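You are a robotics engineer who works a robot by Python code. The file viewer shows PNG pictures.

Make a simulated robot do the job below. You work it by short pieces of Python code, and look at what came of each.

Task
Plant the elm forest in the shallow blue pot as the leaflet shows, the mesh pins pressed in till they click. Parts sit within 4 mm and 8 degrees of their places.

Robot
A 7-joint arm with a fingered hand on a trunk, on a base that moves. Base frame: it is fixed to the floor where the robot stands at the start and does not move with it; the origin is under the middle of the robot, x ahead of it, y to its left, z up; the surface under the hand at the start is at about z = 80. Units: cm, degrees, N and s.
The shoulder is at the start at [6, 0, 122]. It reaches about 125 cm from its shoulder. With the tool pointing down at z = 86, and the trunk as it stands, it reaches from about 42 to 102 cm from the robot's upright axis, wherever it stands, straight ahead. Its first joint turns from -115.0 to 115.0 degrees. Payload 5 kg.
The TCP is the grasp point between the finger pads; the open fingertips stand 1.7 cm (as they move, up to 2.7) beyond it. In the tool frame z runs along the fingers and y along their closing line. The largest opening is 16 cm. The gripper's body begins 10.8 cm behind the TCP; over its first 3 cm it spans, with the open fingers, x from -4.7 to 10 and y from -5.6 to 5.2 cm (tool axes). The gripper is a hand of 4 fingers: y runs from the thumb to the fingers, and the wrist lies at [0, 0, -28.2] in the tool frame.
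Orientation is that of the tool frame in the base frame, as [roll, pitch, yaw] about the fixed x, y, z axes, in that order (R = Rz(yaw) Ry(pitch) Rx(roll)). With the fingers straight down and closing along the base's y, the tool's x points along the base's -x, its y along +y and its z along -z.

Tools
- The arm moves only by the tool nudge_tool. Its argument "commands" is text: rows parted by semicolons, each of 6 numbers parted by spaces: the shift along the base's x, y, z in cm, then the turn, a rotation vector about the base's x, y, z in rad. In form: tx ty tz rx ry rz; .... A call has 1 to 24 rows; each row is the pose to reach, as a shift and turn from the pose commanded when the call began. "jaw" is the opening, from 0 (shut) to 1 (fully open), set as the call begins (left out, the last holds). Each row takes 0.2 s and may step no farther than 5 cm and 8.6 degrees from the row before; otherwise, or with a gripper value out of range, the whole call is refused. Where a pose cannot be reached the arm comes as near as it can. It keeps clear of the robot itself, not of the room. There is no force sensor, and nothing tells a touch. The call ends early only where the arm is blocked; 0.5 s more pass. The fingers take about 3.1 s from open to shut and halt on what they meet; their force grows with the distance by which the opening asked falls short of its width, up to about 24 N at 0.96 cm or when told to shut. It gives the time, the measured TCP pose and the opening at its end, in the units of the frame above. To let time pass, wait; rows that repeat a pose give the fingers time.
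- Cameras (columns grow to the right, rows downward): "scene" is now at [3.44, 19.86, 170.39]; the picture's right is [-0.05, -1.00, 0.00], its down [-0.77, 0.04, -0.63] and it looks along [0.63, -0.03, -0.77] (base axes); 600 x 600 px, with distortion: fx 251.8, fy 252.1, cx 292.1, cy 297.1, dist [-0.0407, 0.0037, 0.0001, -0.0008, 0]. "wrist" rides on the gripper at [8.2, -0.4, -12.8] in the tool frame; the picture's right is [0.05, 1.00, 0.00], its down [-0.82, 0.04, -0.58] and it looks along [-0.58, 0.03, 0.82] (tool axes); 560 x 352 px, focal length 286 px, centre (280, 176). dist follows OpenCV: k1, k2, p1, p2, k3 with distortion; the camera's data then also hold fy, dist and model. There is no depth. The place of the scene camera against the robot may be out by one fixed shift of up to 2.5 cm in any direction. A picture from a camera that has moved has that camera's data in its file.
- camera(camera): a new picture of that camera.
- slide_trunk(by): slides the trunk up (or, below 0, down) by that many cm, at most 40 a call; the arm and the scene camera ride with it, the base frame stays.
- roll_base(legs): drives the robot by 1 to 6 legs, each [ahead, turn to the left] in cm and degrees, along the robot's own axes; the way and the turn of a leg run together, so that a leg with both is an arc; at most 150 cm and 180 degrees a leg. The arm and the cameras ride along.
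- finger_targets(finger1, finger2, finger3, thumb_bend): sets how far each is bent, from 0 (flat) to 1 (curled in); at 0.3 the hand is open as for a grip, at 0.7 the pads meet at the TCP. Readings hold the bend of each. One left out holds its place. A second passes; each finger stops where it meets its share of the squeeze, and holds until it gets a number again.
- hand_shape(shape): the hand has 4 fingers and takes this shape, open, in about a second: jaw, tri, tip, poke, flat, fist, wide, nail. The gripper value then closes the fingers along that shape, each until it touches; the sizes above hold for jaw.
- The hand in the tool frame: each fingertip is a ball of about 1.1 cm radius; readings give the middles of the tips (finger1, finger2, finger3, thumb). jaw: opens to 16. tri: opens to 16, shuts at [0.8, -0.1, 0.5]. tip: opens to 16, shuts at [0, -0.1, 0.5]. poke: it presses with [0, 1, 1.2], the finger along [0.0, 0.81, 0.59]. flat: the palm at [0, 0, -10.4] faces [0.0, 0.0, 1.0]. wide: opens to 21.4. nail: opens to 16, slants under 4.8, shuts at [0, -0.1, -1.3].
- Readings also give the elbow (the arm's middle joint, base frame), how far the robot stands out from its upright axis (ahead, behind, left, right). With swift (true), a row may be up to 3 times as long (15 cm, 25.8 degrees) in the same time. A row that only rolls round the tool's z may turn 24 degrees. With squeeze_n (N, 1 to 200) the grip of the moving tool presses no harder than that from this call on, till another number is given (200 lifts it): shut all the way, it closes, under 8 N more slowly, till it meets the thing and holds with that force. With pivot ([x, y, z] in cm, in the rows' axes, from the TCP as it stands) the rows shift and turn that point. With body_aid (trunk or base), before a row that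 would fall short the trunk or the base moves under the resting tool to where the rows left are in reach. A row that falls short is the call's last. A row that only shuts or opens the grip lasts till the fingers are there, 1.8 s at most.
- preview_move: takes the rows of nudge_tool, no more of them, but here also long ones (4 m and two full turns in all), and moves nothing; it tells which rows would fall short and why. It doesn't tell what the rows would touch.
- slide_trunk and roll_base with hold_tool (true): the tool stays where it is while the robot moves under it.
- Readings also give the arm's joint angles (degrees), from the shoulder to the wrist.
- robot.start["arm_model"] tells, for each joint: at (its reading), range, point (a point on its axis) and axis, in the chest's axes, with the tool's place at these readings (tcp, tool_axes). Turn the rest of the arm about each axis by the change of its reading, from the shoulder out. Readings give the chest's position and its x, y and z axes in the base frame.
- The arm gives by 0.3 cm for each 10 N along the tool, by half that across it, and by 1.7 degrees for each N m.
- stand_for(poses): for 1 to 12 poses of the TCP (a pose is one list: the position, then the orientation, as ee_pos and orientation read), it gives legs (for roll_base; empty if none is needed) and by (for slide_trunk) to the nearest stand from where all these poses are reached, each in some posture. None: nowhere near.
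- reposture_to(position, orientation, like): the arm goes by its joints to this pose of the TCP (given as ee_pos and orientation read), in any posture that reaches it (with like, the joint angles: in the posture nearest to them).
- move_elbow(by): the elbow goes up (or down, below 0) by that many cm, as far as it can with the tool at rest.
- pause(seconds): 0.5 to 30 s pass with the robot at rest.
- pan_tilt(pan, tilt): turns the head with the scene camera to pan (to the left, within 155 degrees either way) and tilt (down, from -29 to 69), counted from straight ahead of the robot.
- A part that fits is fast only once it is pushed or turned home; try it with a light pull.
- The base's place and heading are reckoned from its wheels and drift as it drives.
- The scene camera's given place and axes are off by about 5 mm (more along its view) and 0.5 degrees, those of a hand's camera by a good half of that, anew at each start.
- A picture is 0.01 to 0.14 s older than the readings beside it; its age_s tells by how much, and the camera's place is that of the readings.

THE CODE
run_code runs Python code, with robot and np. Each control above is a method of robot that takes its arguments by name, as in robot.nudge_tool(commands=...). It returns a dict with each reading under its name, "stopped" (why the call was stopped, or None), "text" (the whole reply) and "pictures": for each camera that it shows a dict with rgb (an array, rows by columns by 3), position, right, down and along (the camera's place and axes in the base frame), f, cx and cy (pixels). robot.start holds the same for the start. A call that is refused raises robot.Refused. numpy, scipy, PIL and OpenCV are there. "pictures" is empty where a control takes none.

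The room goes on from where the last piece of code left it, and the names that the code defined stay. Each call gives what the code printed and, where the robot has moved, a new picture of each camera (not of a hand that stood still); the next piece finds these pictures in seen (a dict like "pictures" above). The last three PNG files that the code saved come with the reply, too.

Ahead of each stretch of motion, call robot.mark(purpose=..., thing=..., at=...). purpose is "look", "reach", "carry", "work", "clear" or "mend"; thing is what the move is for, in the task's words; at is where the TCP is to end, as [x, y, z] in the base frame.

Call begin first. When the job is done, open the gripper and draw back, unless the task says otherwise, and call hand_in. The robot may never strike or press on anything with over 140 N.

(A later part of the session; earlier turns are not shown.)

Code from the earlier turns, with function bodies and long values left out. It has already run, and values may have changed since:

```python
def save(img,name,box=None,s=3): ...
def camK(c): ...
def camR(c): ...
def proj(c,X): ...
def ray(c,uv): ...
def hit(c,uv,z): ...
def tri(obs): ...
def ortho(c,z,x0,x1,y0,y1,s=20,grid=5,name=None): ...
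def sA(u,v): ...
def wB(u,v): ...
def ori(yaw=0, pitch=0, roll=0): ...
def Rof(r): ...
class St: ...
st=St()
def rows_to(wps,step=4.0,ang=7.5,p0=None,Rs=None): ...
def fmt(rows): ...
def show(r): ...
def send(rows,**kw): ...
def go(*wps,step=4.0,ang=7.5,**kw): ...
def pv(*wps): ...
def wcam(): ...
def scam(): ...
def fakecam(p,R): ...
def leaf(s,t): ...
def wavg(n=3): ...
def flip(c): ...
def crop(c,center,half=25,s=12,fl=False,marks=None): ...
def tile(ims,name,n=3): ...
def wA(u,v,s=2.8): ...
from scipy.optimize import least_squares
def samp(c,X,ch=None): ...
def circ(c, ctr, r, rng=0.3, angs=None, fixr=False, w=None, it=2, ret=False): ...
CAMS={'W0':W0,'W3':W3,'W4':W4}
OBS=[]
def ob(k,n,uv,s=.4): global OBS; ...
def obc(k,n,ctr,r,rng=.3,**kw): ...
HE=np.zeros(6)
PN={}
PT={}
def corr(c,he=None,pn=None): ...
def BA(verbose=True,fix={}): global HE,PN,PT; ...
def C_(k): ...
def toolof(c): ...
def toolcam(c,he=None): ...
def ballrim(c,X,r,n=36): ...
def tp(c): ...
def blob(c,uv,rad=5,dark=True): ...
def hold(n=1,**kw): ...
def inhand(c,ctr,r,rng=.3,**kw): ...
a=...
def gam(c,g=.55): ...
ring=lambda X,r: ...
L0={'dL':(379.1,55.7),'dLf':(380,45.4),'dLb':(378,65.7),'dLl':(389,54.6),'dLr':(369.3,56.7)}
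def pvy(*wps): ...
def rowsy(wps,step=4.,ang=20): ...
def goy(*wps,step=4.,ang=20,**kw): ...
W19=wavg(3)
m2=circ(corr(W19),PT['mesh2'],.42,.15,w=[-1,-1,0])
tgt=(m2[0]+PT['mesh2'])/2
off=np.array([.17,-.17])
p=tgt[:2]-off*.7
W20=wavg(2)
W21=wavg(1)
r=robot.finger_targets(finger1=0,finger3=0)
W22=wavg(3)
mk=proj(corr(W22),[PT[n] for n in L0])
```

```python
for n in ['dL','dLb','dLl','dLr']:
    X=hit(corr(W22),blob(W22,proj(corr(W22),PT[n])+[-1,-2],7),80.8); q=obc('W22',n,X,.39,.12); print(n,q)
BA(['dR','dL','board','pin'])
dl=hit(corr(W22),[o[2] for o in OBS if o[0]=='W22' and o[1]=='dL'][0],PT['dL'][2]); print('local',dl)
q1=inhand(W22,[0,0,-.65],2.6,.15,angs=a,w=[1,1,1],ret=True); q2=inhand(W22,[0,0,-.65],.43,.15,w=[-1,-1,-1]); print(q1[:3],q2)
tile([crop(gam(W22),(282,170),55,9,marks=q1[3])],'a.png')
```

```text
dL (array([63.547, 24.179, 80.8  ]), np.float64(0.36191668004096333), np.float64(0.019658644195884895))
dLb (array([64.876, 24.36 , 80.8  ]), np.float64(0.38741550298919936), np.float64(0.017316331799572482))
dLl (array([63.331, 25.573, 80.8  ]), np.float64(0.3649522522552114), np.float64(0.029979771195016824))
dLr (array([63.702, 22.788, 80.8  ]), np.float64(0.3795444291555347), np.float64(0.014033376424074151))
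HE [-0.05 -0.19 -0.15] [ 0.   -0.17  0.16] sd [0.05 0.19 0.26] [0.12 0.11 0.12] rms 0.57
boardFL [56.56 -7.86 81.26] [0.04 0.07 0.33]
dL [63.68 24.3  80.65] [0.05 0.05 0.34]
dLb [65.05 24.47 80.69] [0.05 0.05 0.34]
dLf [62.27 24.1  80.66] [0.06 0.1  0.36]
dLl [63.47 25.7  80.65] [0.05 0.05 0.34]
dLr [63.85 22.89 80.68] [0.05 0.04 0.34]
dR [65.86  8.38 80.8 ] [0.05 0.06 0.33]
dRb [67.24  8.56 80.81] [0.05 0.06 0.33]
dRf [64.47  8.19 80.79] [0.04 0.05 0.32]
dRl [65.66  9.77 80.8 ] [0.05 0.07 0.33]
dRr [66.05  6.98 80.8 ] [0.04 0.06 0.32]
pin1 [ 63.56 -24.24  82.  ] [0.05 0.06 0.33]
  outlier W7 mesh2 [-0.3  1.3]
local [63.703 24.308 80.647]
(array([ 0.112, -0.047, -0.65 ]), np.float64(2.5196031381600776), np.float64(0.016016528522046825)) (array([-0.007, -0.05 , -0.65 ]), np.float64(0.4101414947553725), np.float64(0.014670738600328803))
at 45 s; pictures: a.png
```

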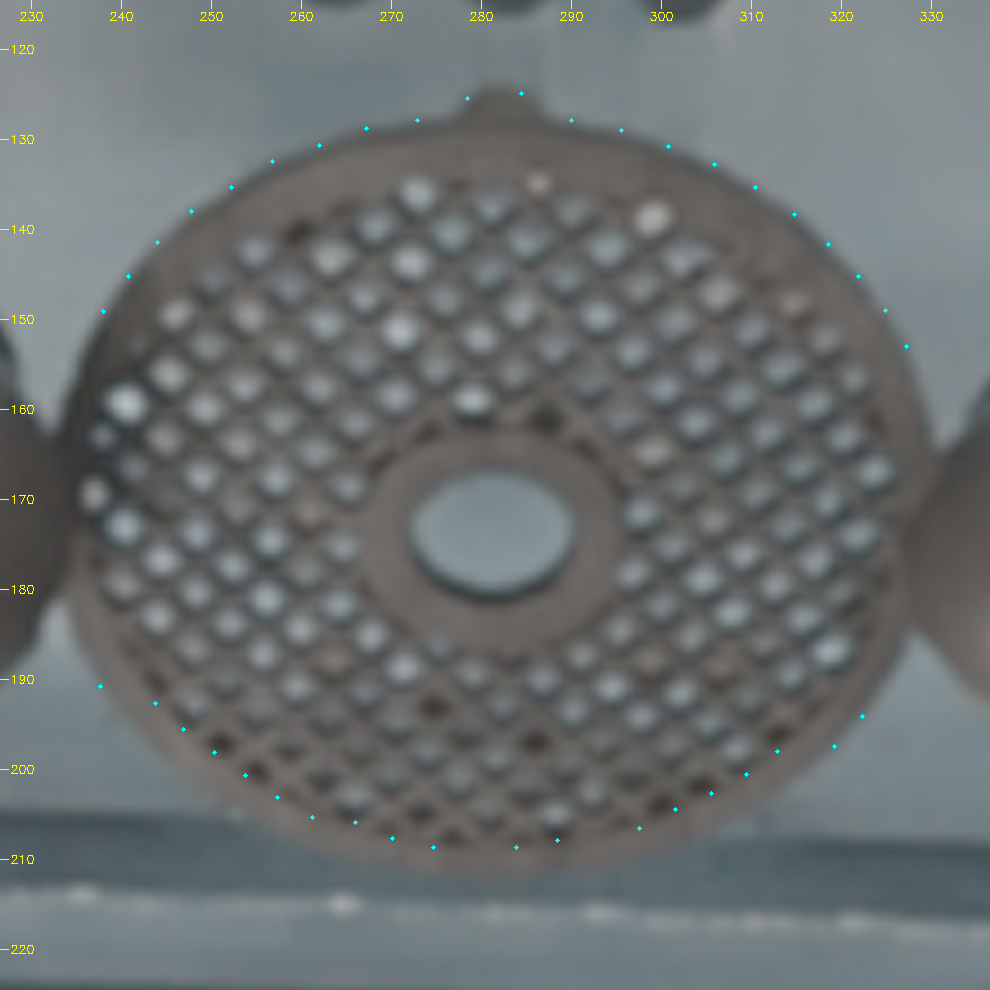

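```python
r=go(((63.57,24.19,83),ori(-172,0,2),2.5),((63.57,24.19,81.25),None,.9))
print(r['fingertips'])
W23=wavg(2); tp(W23)
q=inhand(W23,[0,0,-.65],2.6,.2,angs=a); P_,R_=toolof(W23); print(q,P_+R_.apply([-.01,-.05,-.65]))
```

```text
t 46.0 pos [63.46, 24.24, 81.3] err [-0.11  0.05  0.05] rot err [ 0.1  0.  -0.1] gap 14.01 bend [0.1, 0.62, 0.12, 0.46] stopped None
[[3.01, 11.46, -0.84], [-0.02, 3.41, -1.14], [-2.99, 11.19, -0.36], [0.03, -3.69, -1.3]]
tool by picture [63.385 24.17  81.418] err [-0.185 -0.02   0.168] [-0.01  0.07 -0.13]
(array([-0.078, -0.042, -0.65 ]), np.float64(2.601166473623188), np.float64(0.008817524205080751)) [63.366 24.24  82.066]
at 46 s; pictures: scene, wrist
```

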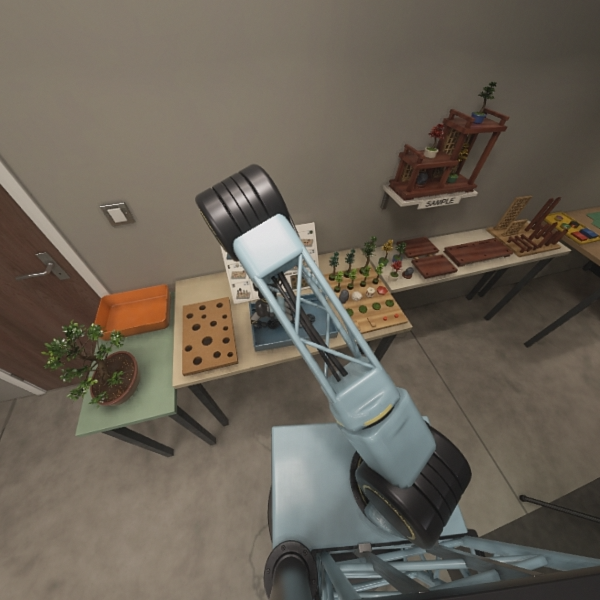

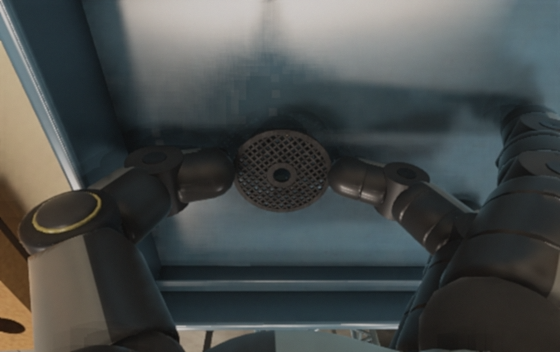

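```python
r=go(((63.84,24.23,81.15),None))
W24=wavg(2); tp(W24)
P_,R_=toolof(W24); print(P_+R_.apply([-.04,-.05,-.65]),np.array(r['ee_pos'])+R_.apply([-.04,-.05,-.65]))
```

```text
t 46.7 pos [63.89, 24.22, 81.29] err [ 0.05 -0.01  0.14] rot err [ 0.3  0.  -0.1] gap 14.88 bend [0.01, 0.62, 0.08, 0.46] stopped None
tool by picture [63.829 24.131 81.215] err [-0.011 -0.099  0.065] [ 0.12  0.01 -0.14]
[63.779 24.196 81.863] [63.841 24.285 81.938]
at 47 s; pictures: scene, wrist
```

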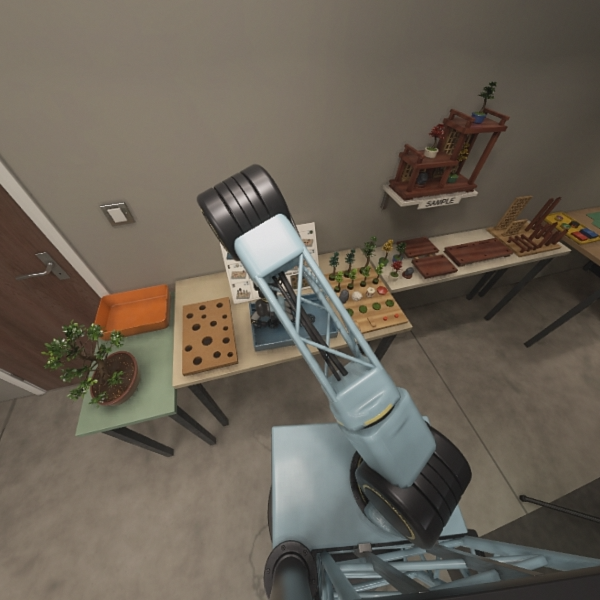

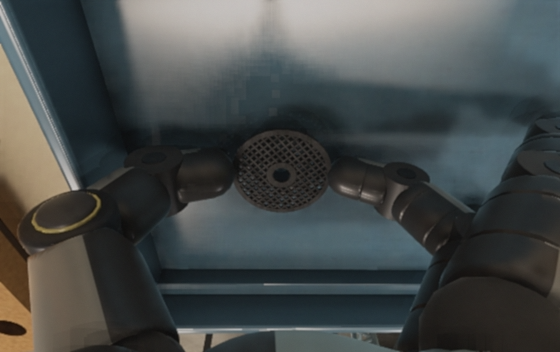

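```python
r=go(((63.73,24.26,81.15),None))
robot.mark(purpose='clear',thing='second mesh',at=[63.3,24.2,88])
r=send([(np.array([63.73,24.26,81.2]),st.R)]*3,jaw=0.335,squeeze_n=10)
r=go(((63.73,24.26,83),None,1),((63.4,23.5,88.3),ori(-172),3))
st.yaw=-172
W25=wavg(3); tp(W25)
q=circ(corr(W25),[63.67,24.3,80.85],2.6,.4); print(q)
mk=proj(corr(W25),np.r_[[PT[n] for n in L0],ring(PT['dL'],.39)])
tile([crop(gam(W25),mk[0],40,12,marks=mk)],'a.png')
```

```text
t 47.3 pos [63.85, 24.2, 81.29] err [ 0.12 -0.06  0.14] rot err [ 0.2  0.1 -0.3] gap 14.84 bend [0.02, 0.62, 0.08, 0.46] stopped None
t 49.0 pos [63.91, 24.17, 81.17] err [ 0.18 -0.09 -0.03] rot err [ 0.2  0.1 -0.2] gap 5.09 bend [0.02, 0.6, 0.07, 0.42] stopped None
t 50.4 pos [63.45, 23.42, 88.26] err [ 0.05 -0.08 -0.04] rot err [ 0.  -0.2  0. ] gap 5.35 bend [0.02, 0.59, 0.03, 0.42] stopped None
tool by picture [63.296 23.247 88.117] err [-0.104 -0.253 -0.183] [-0.17 -0.02 -0.06]
(array([63.472, 23.967, 80.85 ]), np.float64(2.5885241315063063), np.float64(0.026094159394203453))
at 50 s; pictures: scene, wrist, a.png
```

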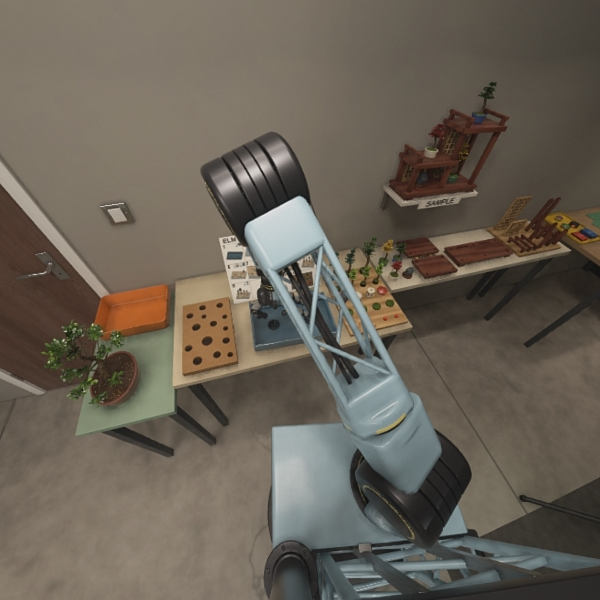

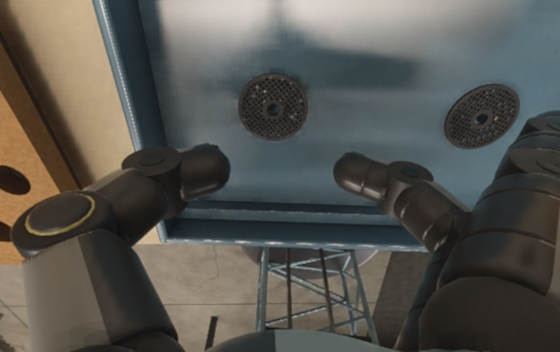

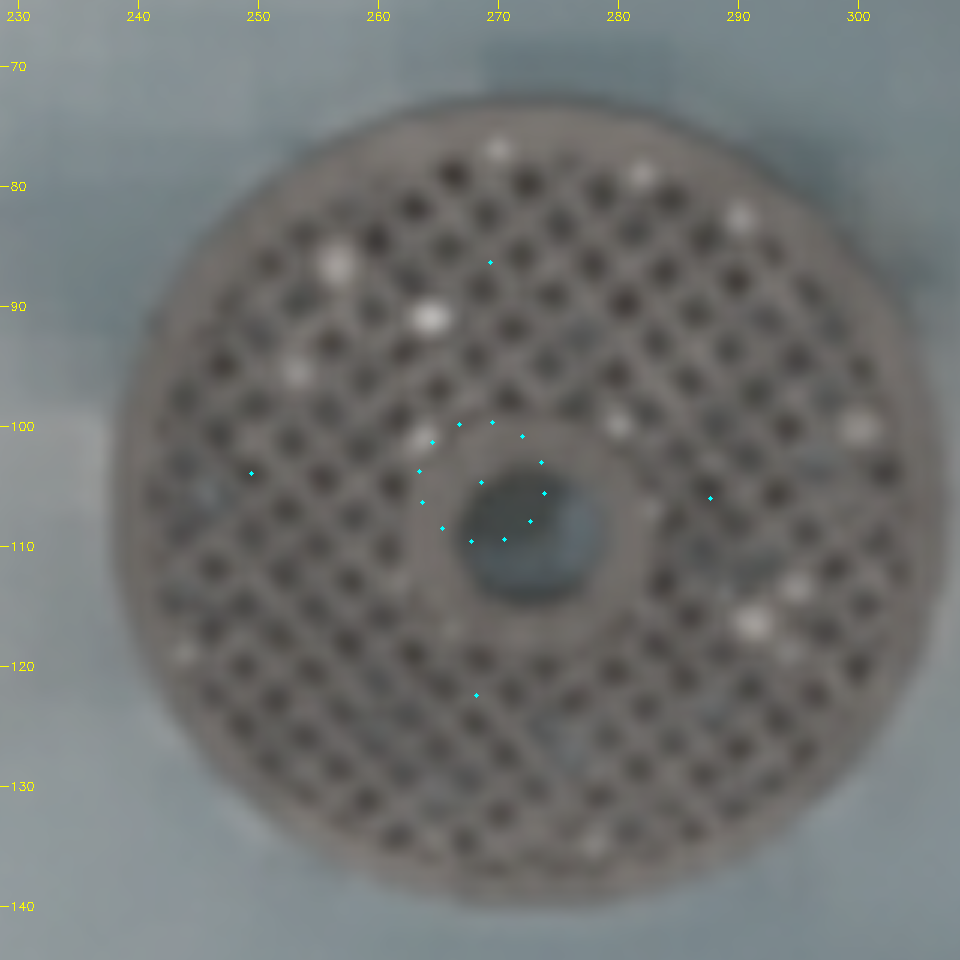

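```python
pin1=PT['pin1'].copy()
robot.mark(purpose='reach',thing='first mesh pin',at=[63.56,-24.24,81.5])
r=goy(((62.5,-8,88.5),-195,4.6),((63.3,-21,87),-208,4.4),((63.5,-24.15,84),-210,2.3),ang=8,jaw=0.165)
print(r['fingertips'])
W26=wavg(2); tp(W26)
q=circ(corr(W26),pin1,.8,.2,angs=np.arange(80,230,6)); print(q)
save(flip(W26),'a.png',(130,60,430,290),4)
```

```text
t 53.3 pos [63.69, -24.17, 84.16] err [ 0.19 -0.02  0.16] rot err [ 0.2  0.2 -0.1] gap 2.55 bend [0.01, 0.69, 0.01, 0.54] stopped None
[[2.99, 12.46, -1.49], [-0.01, 2.25, -1.18], [-2.99, 12.56, -1.49], [0.03, -2.56, -1.34]]
tool by picture [ 63.515 -24.233  84.023] err [ 0.015 -0.083  0.023] [0.16 0.3  0.14]
(array([ 63.349, -24.192,  81.998]), np.float64(0.7843437835836158), np.float64(0.0134740737810366))
at 53 s; pictures: scene, wrist, a.png
```

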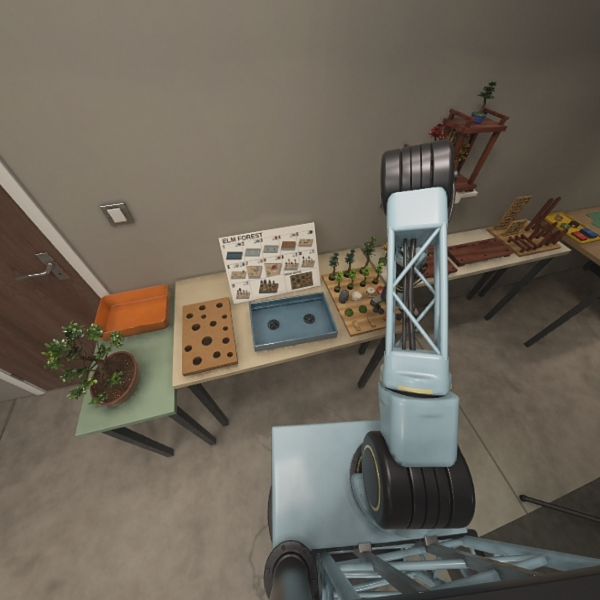

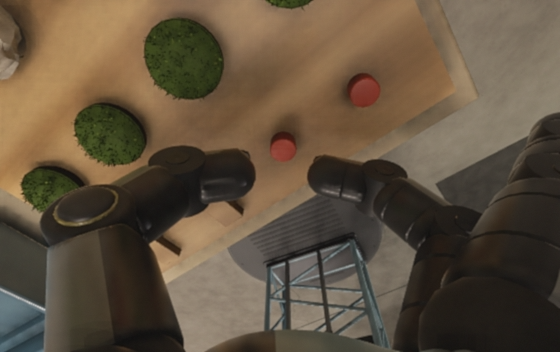

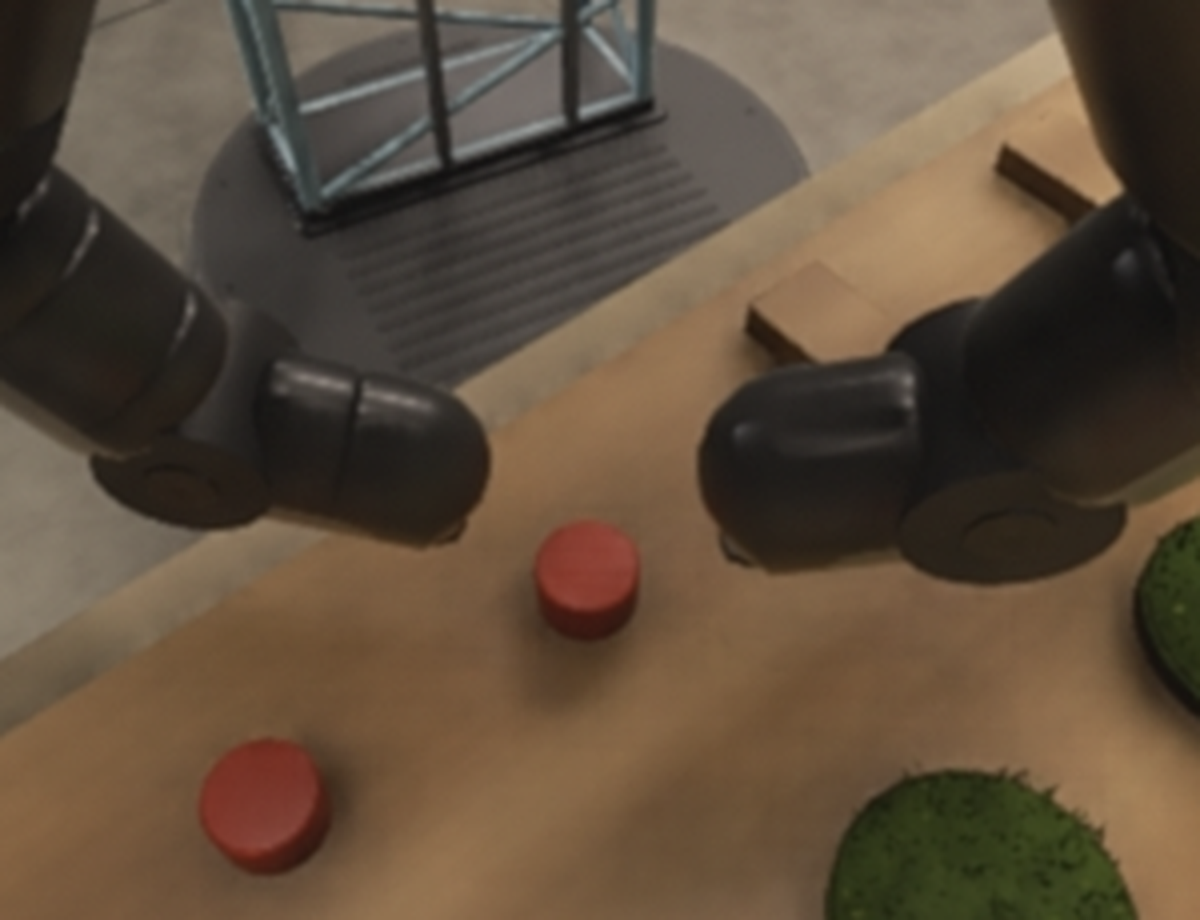

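```python
p=st.p[:2]+(q[0]-toolof(W26)[0])[:2]*.9; print(p)
r=goy(((p[0],p[1],82.3),None,1.),((p[0],p[1],81.5),None,.5))
W27=wavg(1); tp(W27)
q=circ(corr(W27),pin1,.8,.3,angs=np.arange(90,220,6),fixr=True); print(q[0]-toolof(W27)[0])
save(flip(W27),'a.png',(200,120,360,240),7)
```

```text
[ 63.35  -24.113]
t 54.6 pos [63.48, -24.09, 81.57] err [0.13 0.02 0.07] rot err [0.  0.1 0.1] gap 2.55 bend [0.01, 0.69, 0.01, 0.54] stopped None
tool by picture [ 63.244 -24.211  81.491] err [-0.106 -0.098 -0.009] [-0.06  0.24  0.05]
[ 0.178 -0.042  0.507]
at 55 s; pictures: scene, wrist, a.png
```

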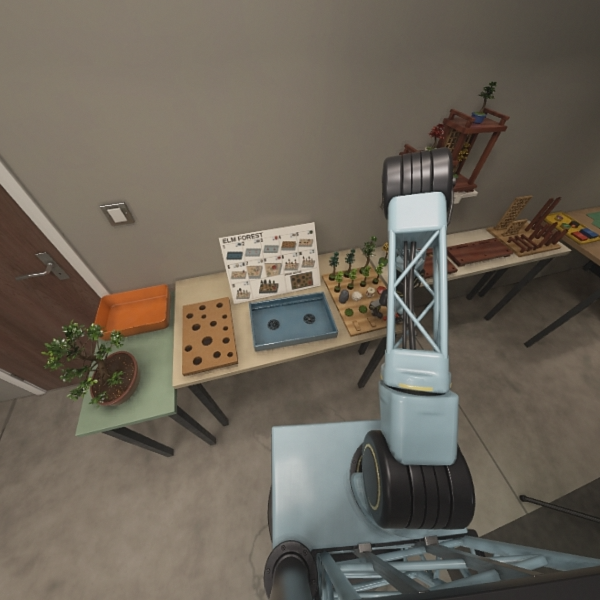

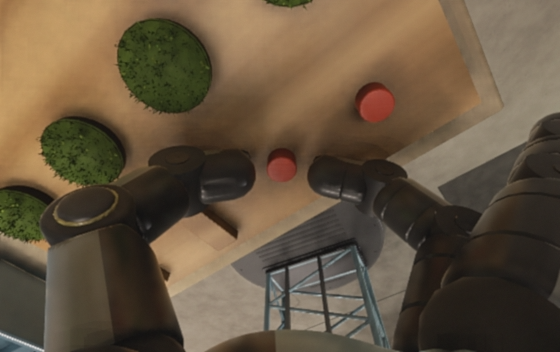

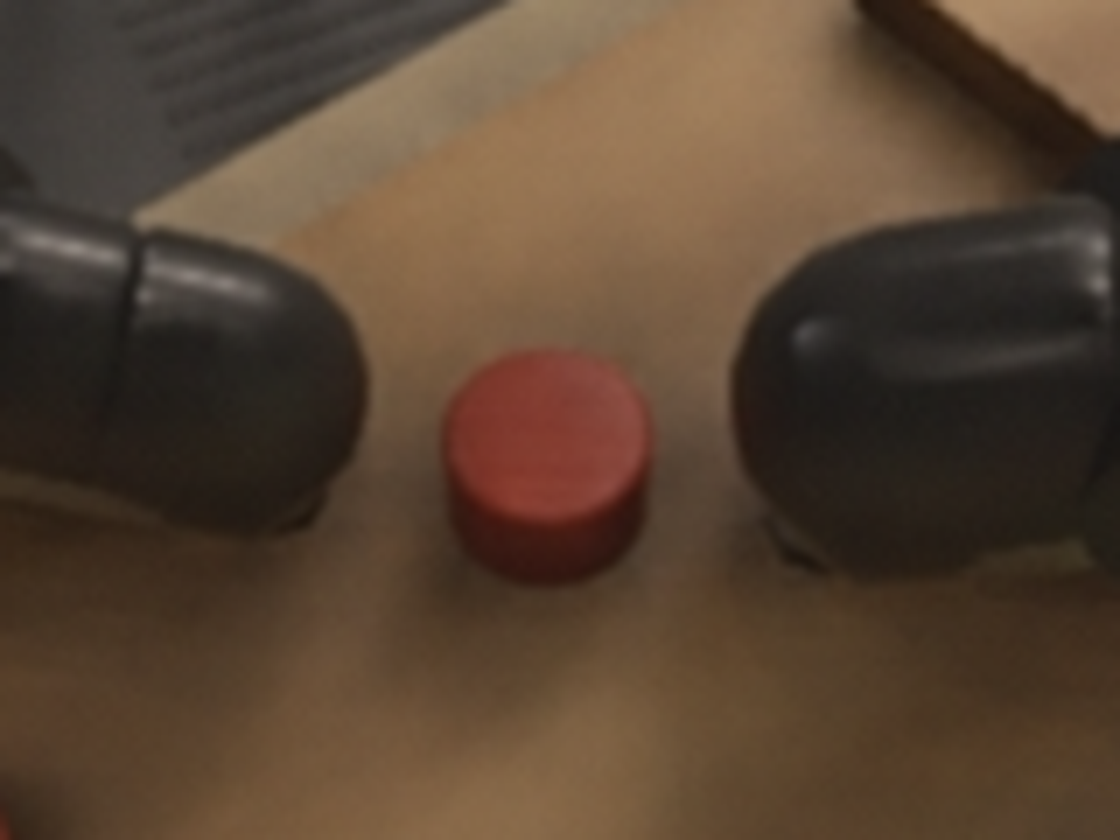

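```python
t=toolcam(W27); ft=np.array(r['fingertips']); print(ft)
mk=np.r_[proj(t,ring([0,0,-.5],.8)),proj(t,ring([0,0,.3],.8))[[0,1,2,10,11]],ballrim(t,[0,2.27,-1.22],1.1),ballrim(t,[0,-2.56,-1.34],1.3)]
tile([crop(W27,(280,170),80,8,marks=mk)],'a.png')
```

```text
[[ 2.99 12.46 -1.49]
 [-0.01  2.25 -1.18]
 [-2.99 12.56 -1.49]
 [ 0.03 -2.56 -1.34]]
at 55 s; pictures: a.png
```

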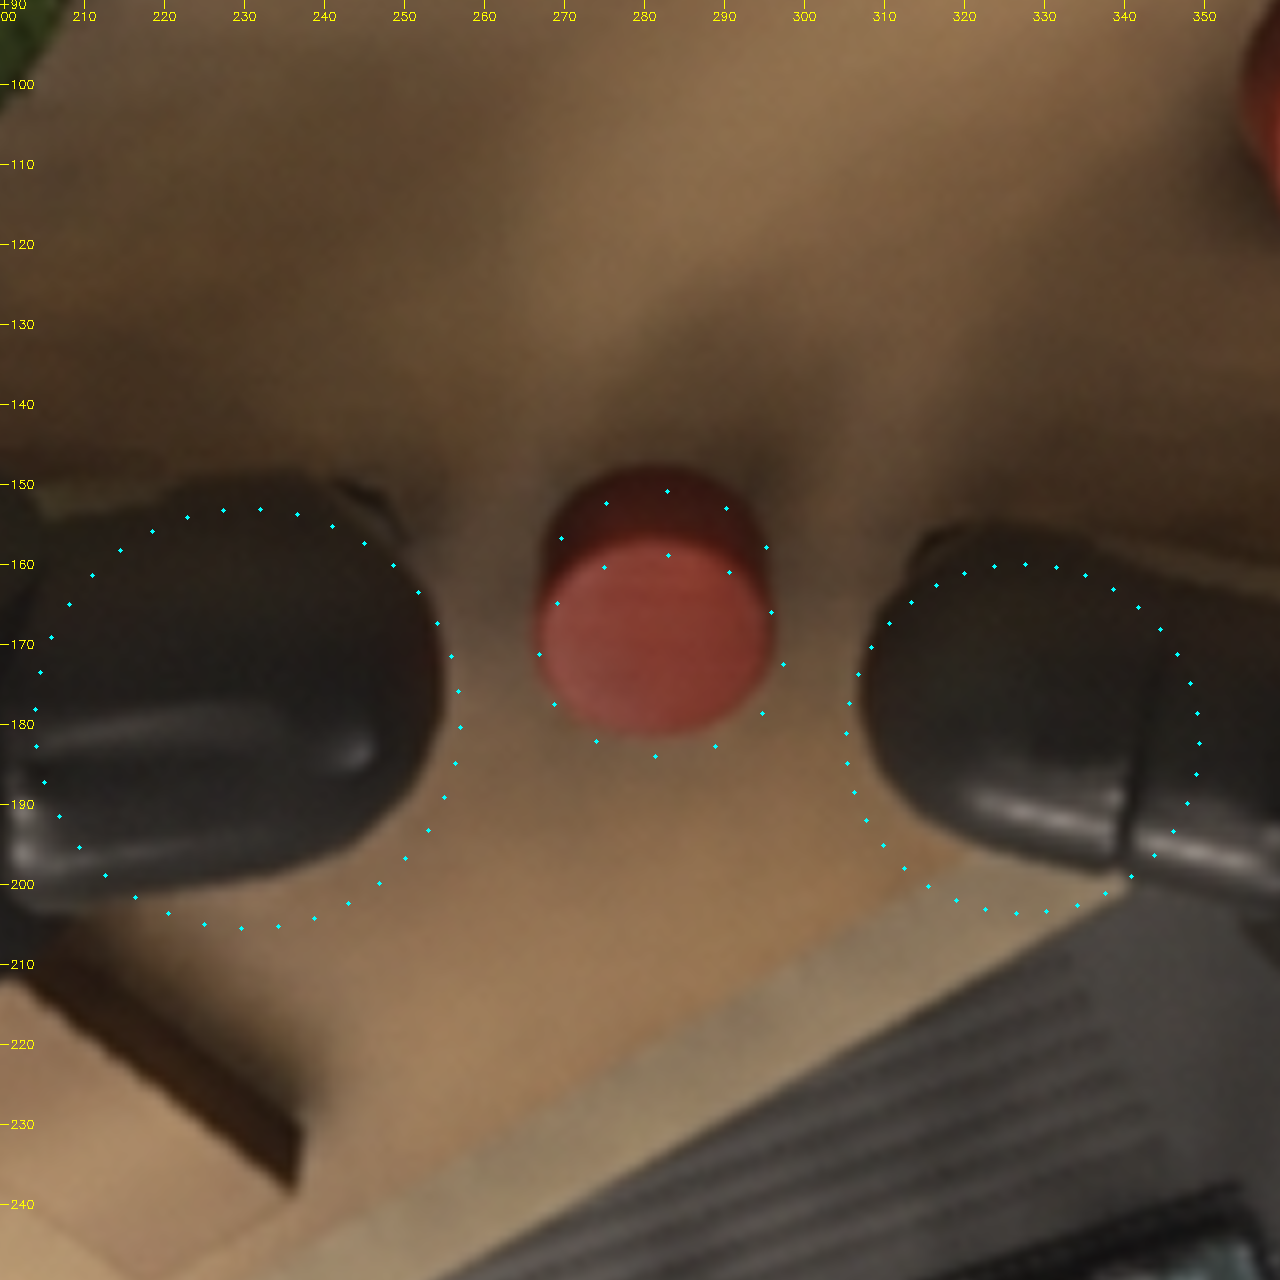

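```python
Xm=np.array([0,-.145,-1.28]); TOBS=[(Xm,proj(toolcam(W27),Xm)+[0,-4.4],.7)]
def BA(verbose=True):
    global HE,PN,PT
    ks=sorted({o[0] for o in OBS}); ns=sorted({o[1] for o in OBS if sum(p[1]==o[1] for p in OBS)>1})
    O=[o for o in OBS if o[1] in ns]
    X0=[PT[n] if n in PT else tri([(corr(CAMS[o[0]]),o[2]) for o in O if o[1]==n])[0] for n in ns]
    x0=np.r_[HE,np.ravel([PN.get(k,np.zeros(6)) for k in ks]),np.ravel(X0)]
    sh=np.r_[.3,.3,.5,[np.radians(.3)]*3]; sp=np.r_[[.07]*3,[np.radians(.1)]*3]
    idx={k:[i for i,o in enumerate(O) if o[0]==k] for k in ks}
    pi={k:[ns.index(O[i][1]) for i in idx[k]] for k in ks}; UV={k:np.array([O[i][2] for i in idx[k]]) for k in ks}; SG={k:np.array([O[i][3] for i in idx[k]]) for k in ks}
    def f(x):
        he=x[:6];pn=x[6:6+6*len(ks)].reshape(-1,6);X=x[6+6*len(ks):].reshape(-1,3);r=[]
        for j,k in enumerate(ks):
            if idx[k]: r.append(((proj(corr(CAMS[k],he,pn[j]),X[pi[k]])-UV[k])/SG[k][:,None]).ravel())
        t=toolcam(W27,he)
        for Xt,uv,s_ in TOBS: r.append((proj(t,Xt)-uv)/s_)
        return np.r_[np.concatenate(r),he/sh,(pn/sp).ravel()]
    s=least_squares(f,x0,loss='soft_l1',f_scale=2,max_nfev=25); x=s.x; C=np.linalg.pinv(s.jac.T@s.jac); sd=np.sqrt(np.diag(C))
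    HE=x[:6];PN={k:x[6+6*j:12+6*j] for j,k in enumerate(ks)};PT={n:x[6+6*len(ks)+3*j:][:3] for j,n in enumerate(ns)}
    print('HE',np.round(HE[:3],2),np.round(np.degrees(HE[3:]),2),'sd',np.round(sd[:3],2),np.round(np.degrees(sd[3:6]),2),'rms',np.sqrt(np.mean(s.fun**2)).round(2))
    if verbose:
        for j,n in enumerate(ns):
            if verbose is True or any(n.startswith(v) for v in verbose): print(n,np.round(PT[n],2),np.round(sd[6+6*len(ks)+3*j:][:3],2))
    for o in O:
        e_=proj(corr(CAMS[o[0]],HE,PN[o[0]]),PT[o[1]])-o[2]
        if np.abs(e_).max()>2.5*o[3]: print('  outlier',o[0],o[1],np.round(e_,1))
BA()
p=p+np.array([.13,-.06])
r=send([(np.array([p[0],p[1],81.55]),st.R),(np.array([p[0],p[1],81.45]),st.R)]);
r=hold(5,jaw=0,squeeze_n=5); print(r['fingertips'])
W28=wavg(1)
robot.mark(purpose='carry',thing='first mesh pin',at=[63.68,24.3,82.3])
r=goy(((p[0],p[1],83.6),None,.7)); print(r['fingertips'])
W29=wavg(2); tp(W29)
tile([crop(W28,(280,160),45,9),crop(W29,(280,160),45,9)],'a.png')
```

```text
HE [-0.04  0.02 -0.44] [-0.01 -0.19  0.11] sd [0.05 0.05 0.12] [0.16 0.13 0.15] rms 0.48
boardFL [56.56 -7.88 81.67] [0.05 0.08 0.14]
dL [63.66 24.29 81.  ] [0.07 0.07 0.16]
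dLb [65.03 24.47 81.05] [0.07 0.07 0.16]
dLf [62.26 24.1  81.  ] [0.08 0.11 0.19]
dLl [63.46 25.69 81.  ] [0.07 0.07 0.16]
dLr [63.84 22.89 81.03] [0.06 0.06 0.15]
dR [65.85  8.38 81.18] [0.06 0.07 0.13]
dRb [67.23  8.56 81.19] [0.06 0.07 0.13]
dRf [64.46  8.18 81.17] [0.06 0.06 0.13]
dRl [65.65  9.76 81.18] [0.06 0.07 0.13]
dRr [66.04  6.98 81.18] [0.06 0.07 0.13]
leafBR [85.51  1.07 80.42] [0.25 0.15 0.25]
mesh1 [ 60.79 -10.99  82.41] [0.04 0.05 0.1 ]
mesh2 [ 62.22 -17.84  82.42] [0.05 0.05 0.1 ]
pin1 [ 63.57 -24.23  82.4 ] [0.06 0.08 0.12]
potBRin [77.09  1.64 84.83] [0.14 0.1  0.18]
standB [ 58.6  -12.32  81.56] [0.05 0.06 0.14]
standT [ 58.55 -12.35  82.34] [0.05 0.06 0.12]
  outlier W7 mesh2 [-0.2  1. ]
  outlier W7 standB [ 0.1 -1.6]
t 55.4 pos [63.57, -24.25, 81.6] err [ 0.09 -0.08  0.15] rot err [0.  0.1 0.1] gap 2.55 bend [0.01, 0.69, 0.01, 0.54] stopped None
t 57.6 pos [63.56, -24.25, 81.6] err [ 0.08 -0.08  0.15] rot err [0.  0.1 0. ] gap 1.01 bend [0.22, 0.73, 0.21, 0.58] stopped None
[[2.96, 10.14, 0.11], [-0.04, 1.45, -1.17], [-3.03, 10.25, 0.14], [0.03, -1.89, -1.34]]
t 58.7 pos [63.5, -24.16, 83.67] err [0.02 0.01 0.07] rot err [0.  0.1 0.1] gap 1.0 bend [0.23, 0.73, 0.23, 0.58] stopped None
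[[3.02, 9.91, 0.19], [-0.04, 1.45, -1.17], [-2.97, 10.05, 0.14], [0.03, -1.89, -1.34]]
tool by picture [ 63.476 -24.133  83.707] err [-0.004  0.04   0.107] [-0.02  0.18  0.05]
at 59 s; pictures: scene, wrist, a.png
```

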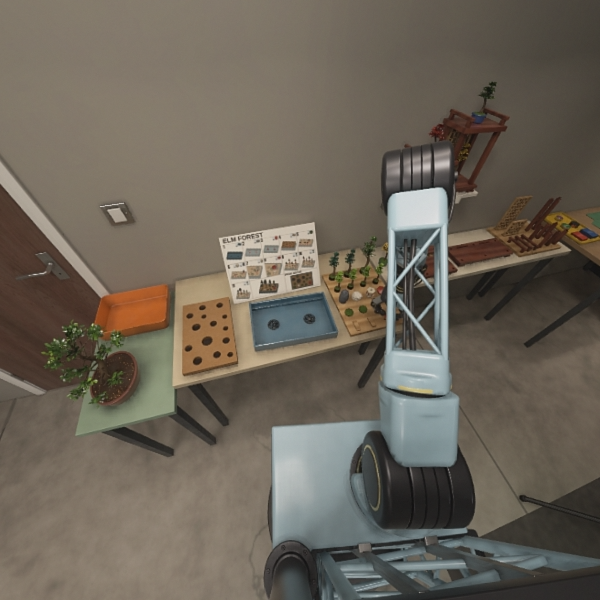

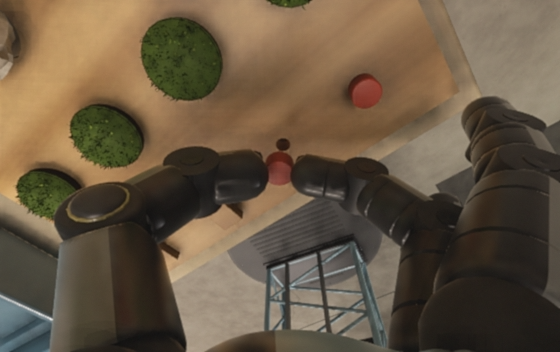

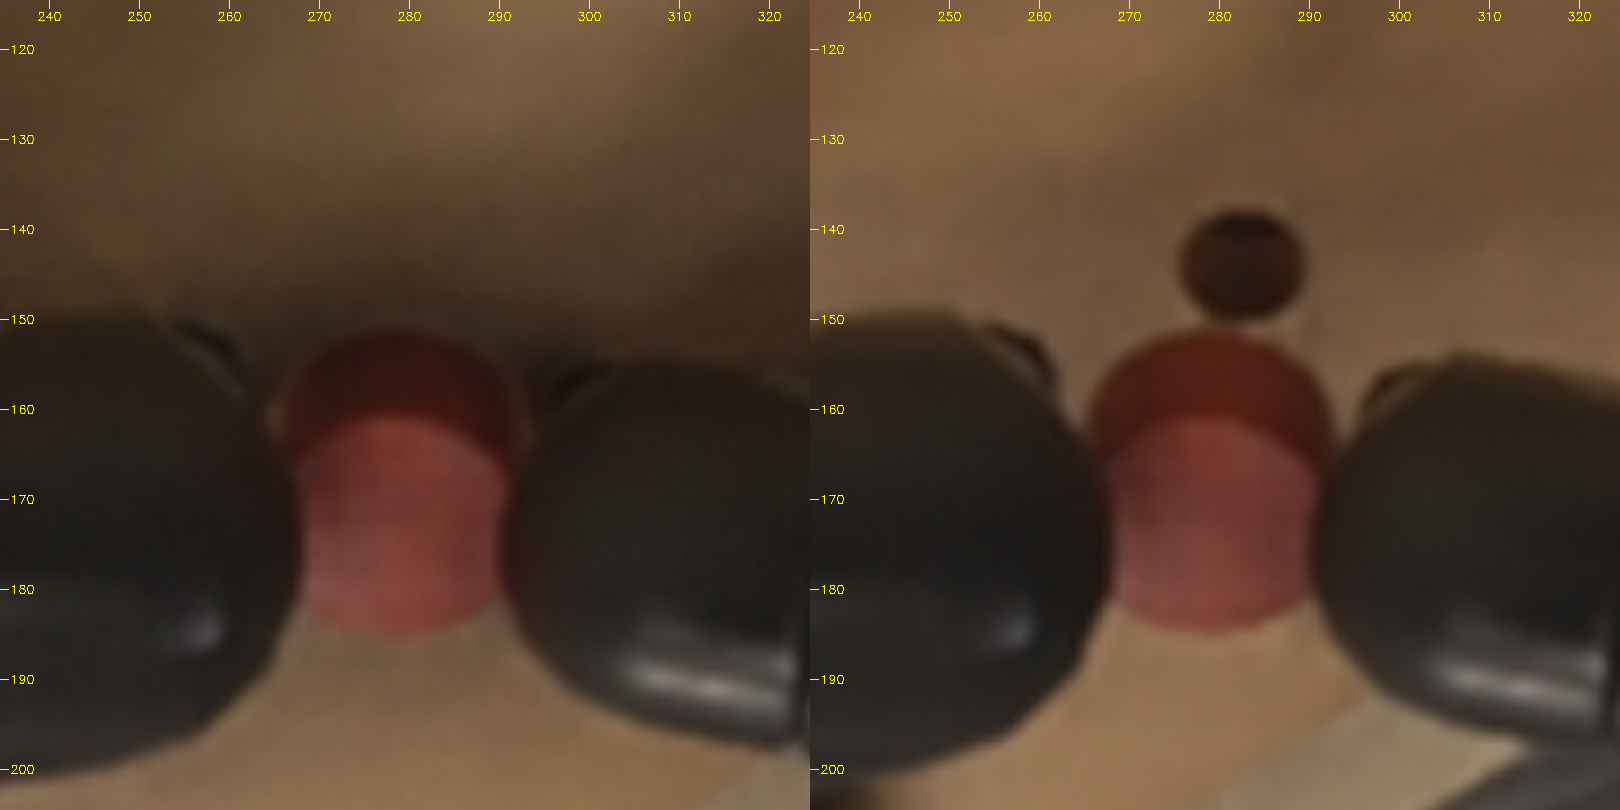

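```python
t=toolcam(W29); pinh=circ(t,hit(t,(278.7,173),-.8),.8,.15,angs=np.r_[np.arange(-40,41,6),np.arange(140,221,6)],fixr=True); print(pinh,hit(t,(278.7,173),-.8))
r=robot.finger_targets(finger1=0,finger3=0); show(r)
r=goy(((63.3,-22,86.8),None,1.9),((62.8,-13,88.5),-202,3.2),((63.2,18,88.3),-176,3.9),((63.65,24.1,84.6),-172,2.5),ang=8)
print(r['fingertips'])
W30=wavg(4); tp(W30)
mk=proj(corr(W30),np.r_[[PT[n] for n in L0],ring(PT['dL'],.39)])
tile([crop(gam(W30),(281,150),48,12,marks=mk)],'a.png')
```

```text
(array([-0.161, -0.165, -0.8  ]), 0.8, np.float64(0.03472142166967901)) [-0.131 -0.175 -0.8  ]
t 59.6 pos [63.51, -24.19, 83.63] err [ 0.03 -0.02  0.03] rot err [0.  0.1 0.1] gap 11.66 bend [0.16, 0.73, 0.16, 0.58] stopped None
t 63.5 pos [63.77, 24.1, 84.53] err [ 0.12  0.   -0.07] rot err [ 0.  -0.2  0. ] gap 11.83 bend [0.15, 0.73, 0.14, 0.58] stopped None
[[3.05, 10.99, -0.39], [-0.04, 1.45, -1.17], [-2.94, 11.03, -0.43], [0.03, -1.89, -1.34]]
tool by picture [63.742 24.053 84.523] err [ 0.092 -0.047 -0.077] [-0.2  -0.13 -0.01]
at 63 s; pictures: scene, wrist, a.png
```

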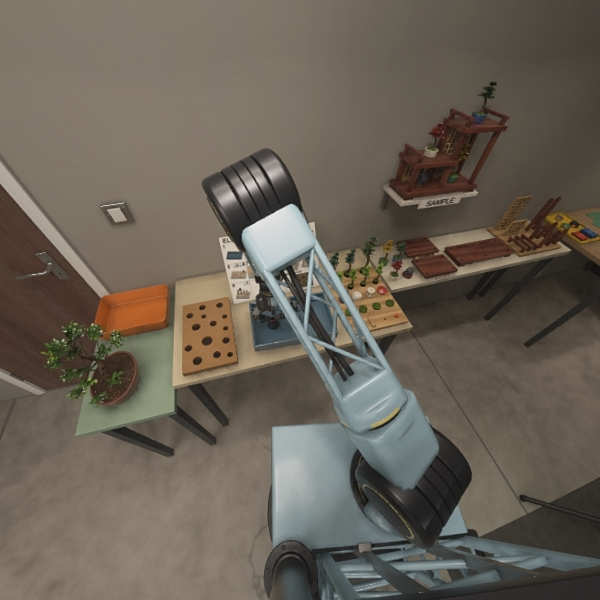

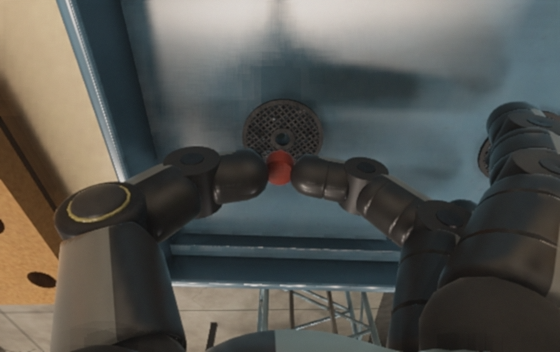

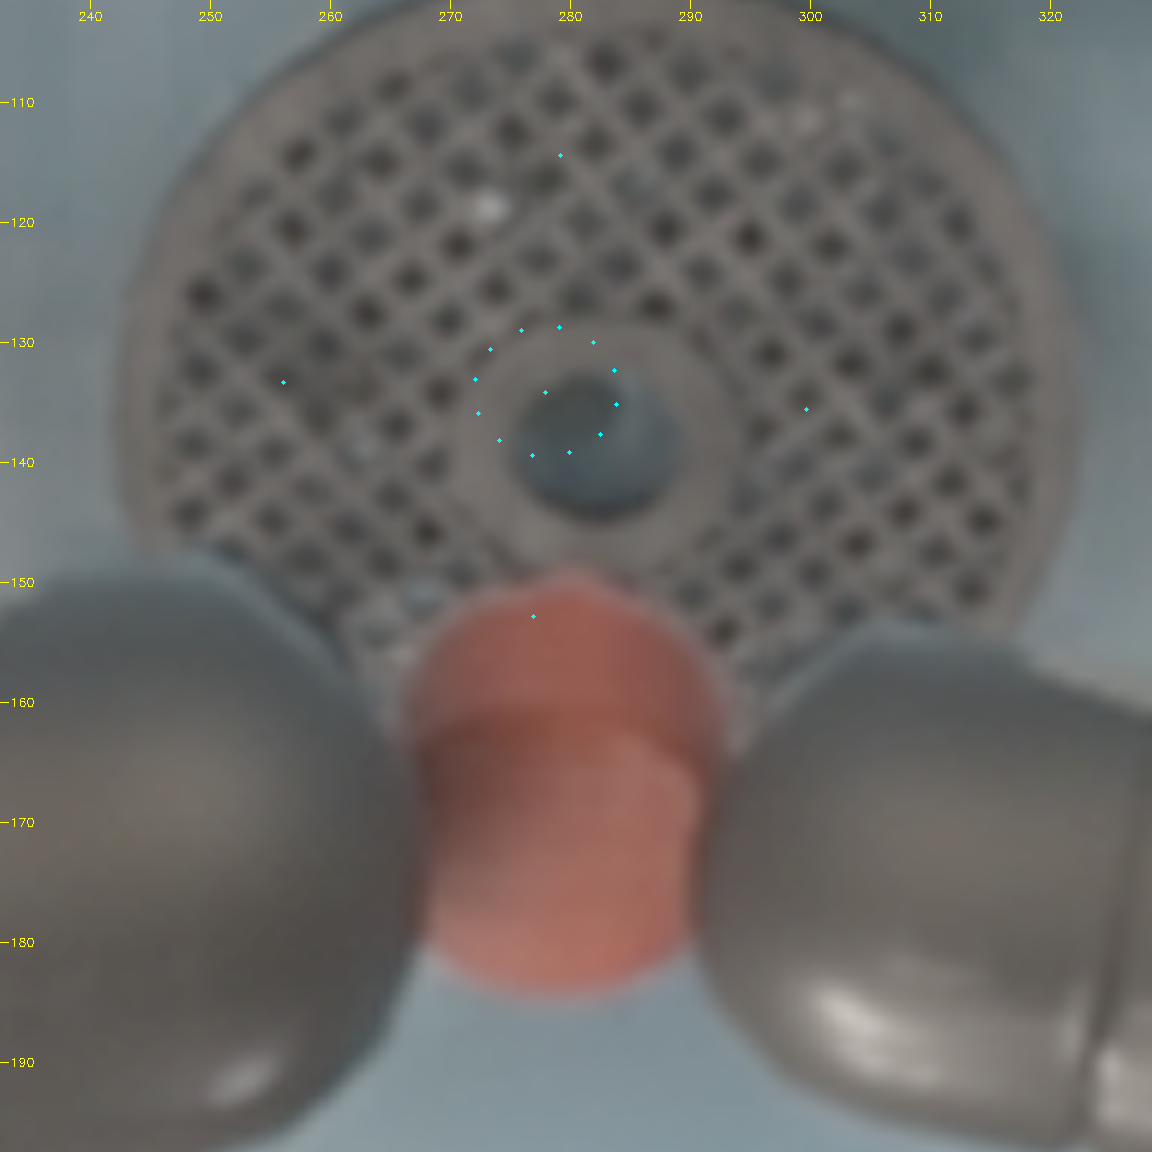

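```python
mh=circ(corr(W30),hit(corr(W30),(282,138.7),81.27),.44,.12,w=[1,1,1]); print(mh)
ar=np.arange(-70,85,5)
mo=circ(corr(W30),mh[0],2.6,.15,angs=ar,fixr=True); print(mo)
t=toolcam(W30); print(proj(t,[[-.14,-.17,z] for z in (.8,1,1.2,1.4)]))
r=go(((63.72,24.05,82.75),ori(-172,0,1.5),1.))
W31=wavg(3); tp(W31); print(r['fingertips'])
m31=circ(corr(W31),mh[0],2.6,.25,angs=ar,fixr=True); P_,R_=toolof(W31); tip=P_+R_.apply([-.14,-.17,1.0]); print(m31,tip,'tip-mesh',tip-m31[0])
tile([crop(gam(W31),(281,150),48,10)],'a.png')
```

```text
(array([63.499, 23.985, 81.27 ]), np.float64(0.46223850795137617), np.float64(0.011428544694353282))
(array([63.599, 24.014, 81.27 ]), 2.6, np.float64(0.03336523736680297))
[[279.011 157.295]
 [279.036 155.49 ]
 [279.061 153.72 ]
 [279.085 151.984]]
t 64.3 pos [63.8, 24.04, 82.82] err [ 0.08 -0.01  0.07] rot err [ 0.3  0.  -0.2] gap 11.83 bend [0.15, 0.73, 0.14, 0.58] stopped None
tool by picture [63.645 24.031 82.75 ] err [-0.075 -0.019 -0.   ] [ 0.1   0.24 -0.09]
[[3.05, 10.99, -0.39], [-0.04, 1.45, -1.17], [-2.94, 11.03, -0.43], [0.03, -1.89, -1.34]]
(array([63.575, 24.039, 81.27 ]), 2.6, np.float64(0.0009665208207199072)) [63.482 24.156 81.747] tip-mesh [-0.092  0.117  0.477]
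at 64 s; pictures: scene, wrist, a.png
```

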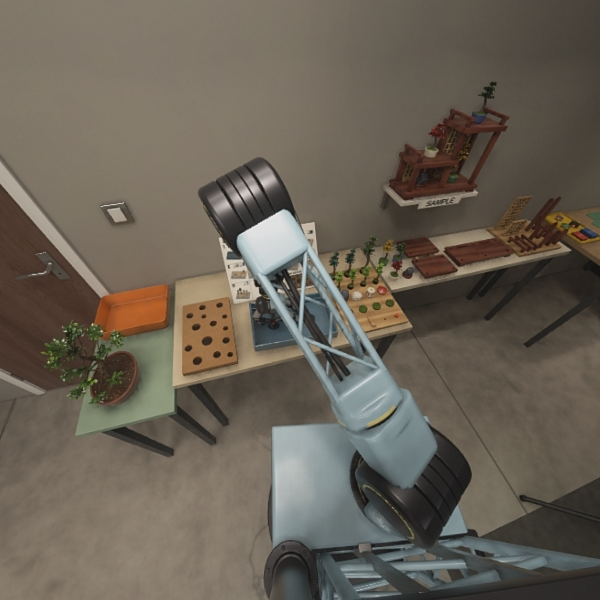

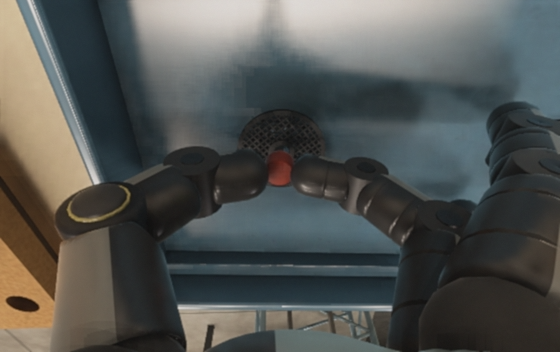

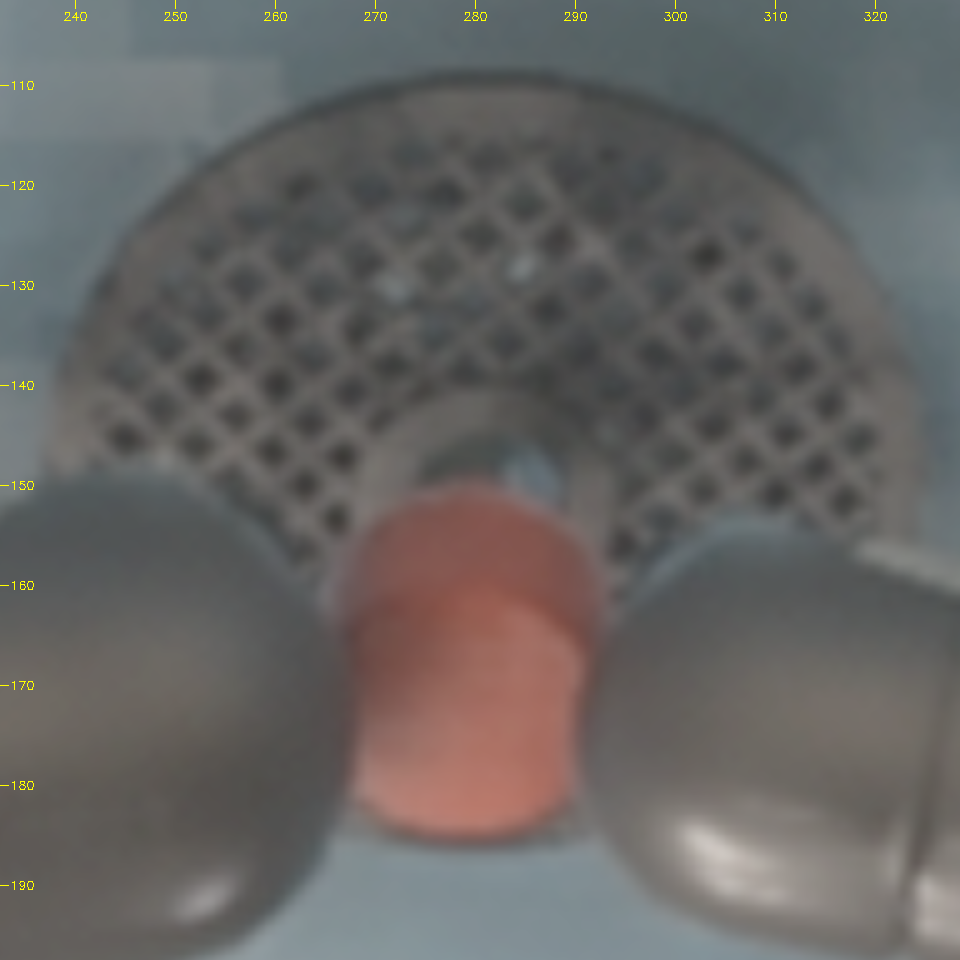

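```python
robot.mark(purpose='work',thing='first mesh pin',at=[63.87,24.2,81.4])
R_=st.R
r=send([(np.array([63.75,24.06,82.45]),R_),(np.array([63.77,24.08,82.2]),R_),(np.array([63.87,24.2,82.12]),R_)])
W32=wavg(3); tp(W32)
m32=circ(corr(W32),mh[0],2.6,.35,angs=ar,fixr=True); P_,R_=toolof(W32); tip=P_+R_.apply([-.14,-.17,1.0]); print(m32,tip,'tip-mesh',tip-m32[0])
tile([crop(gam(W32),(281,155),48,10)],'a.png')
```

```text
t 65.0 pos [63.79, 24.16, 82.17] err [-0.08 -0.04  0.05] rot err [ 0.3  0.  -0.1] gap 11.83 bend [0.15, 0.73, 0.14, 0.58] stopped None
tool by picture [63.716 24.055 82.188] err [-0.154 -0.145  0.068] [ 0.19  0.1  -0.06]
(array([63.614, 24.1  , 81.27 ]), 2.6, np.float64(0.029291634087591056)) [63.556 24.181 81.185] tip-mesh [-0.058  0.082 -0.085]
at 65 s; pictures: scene, wrist, a.png
```

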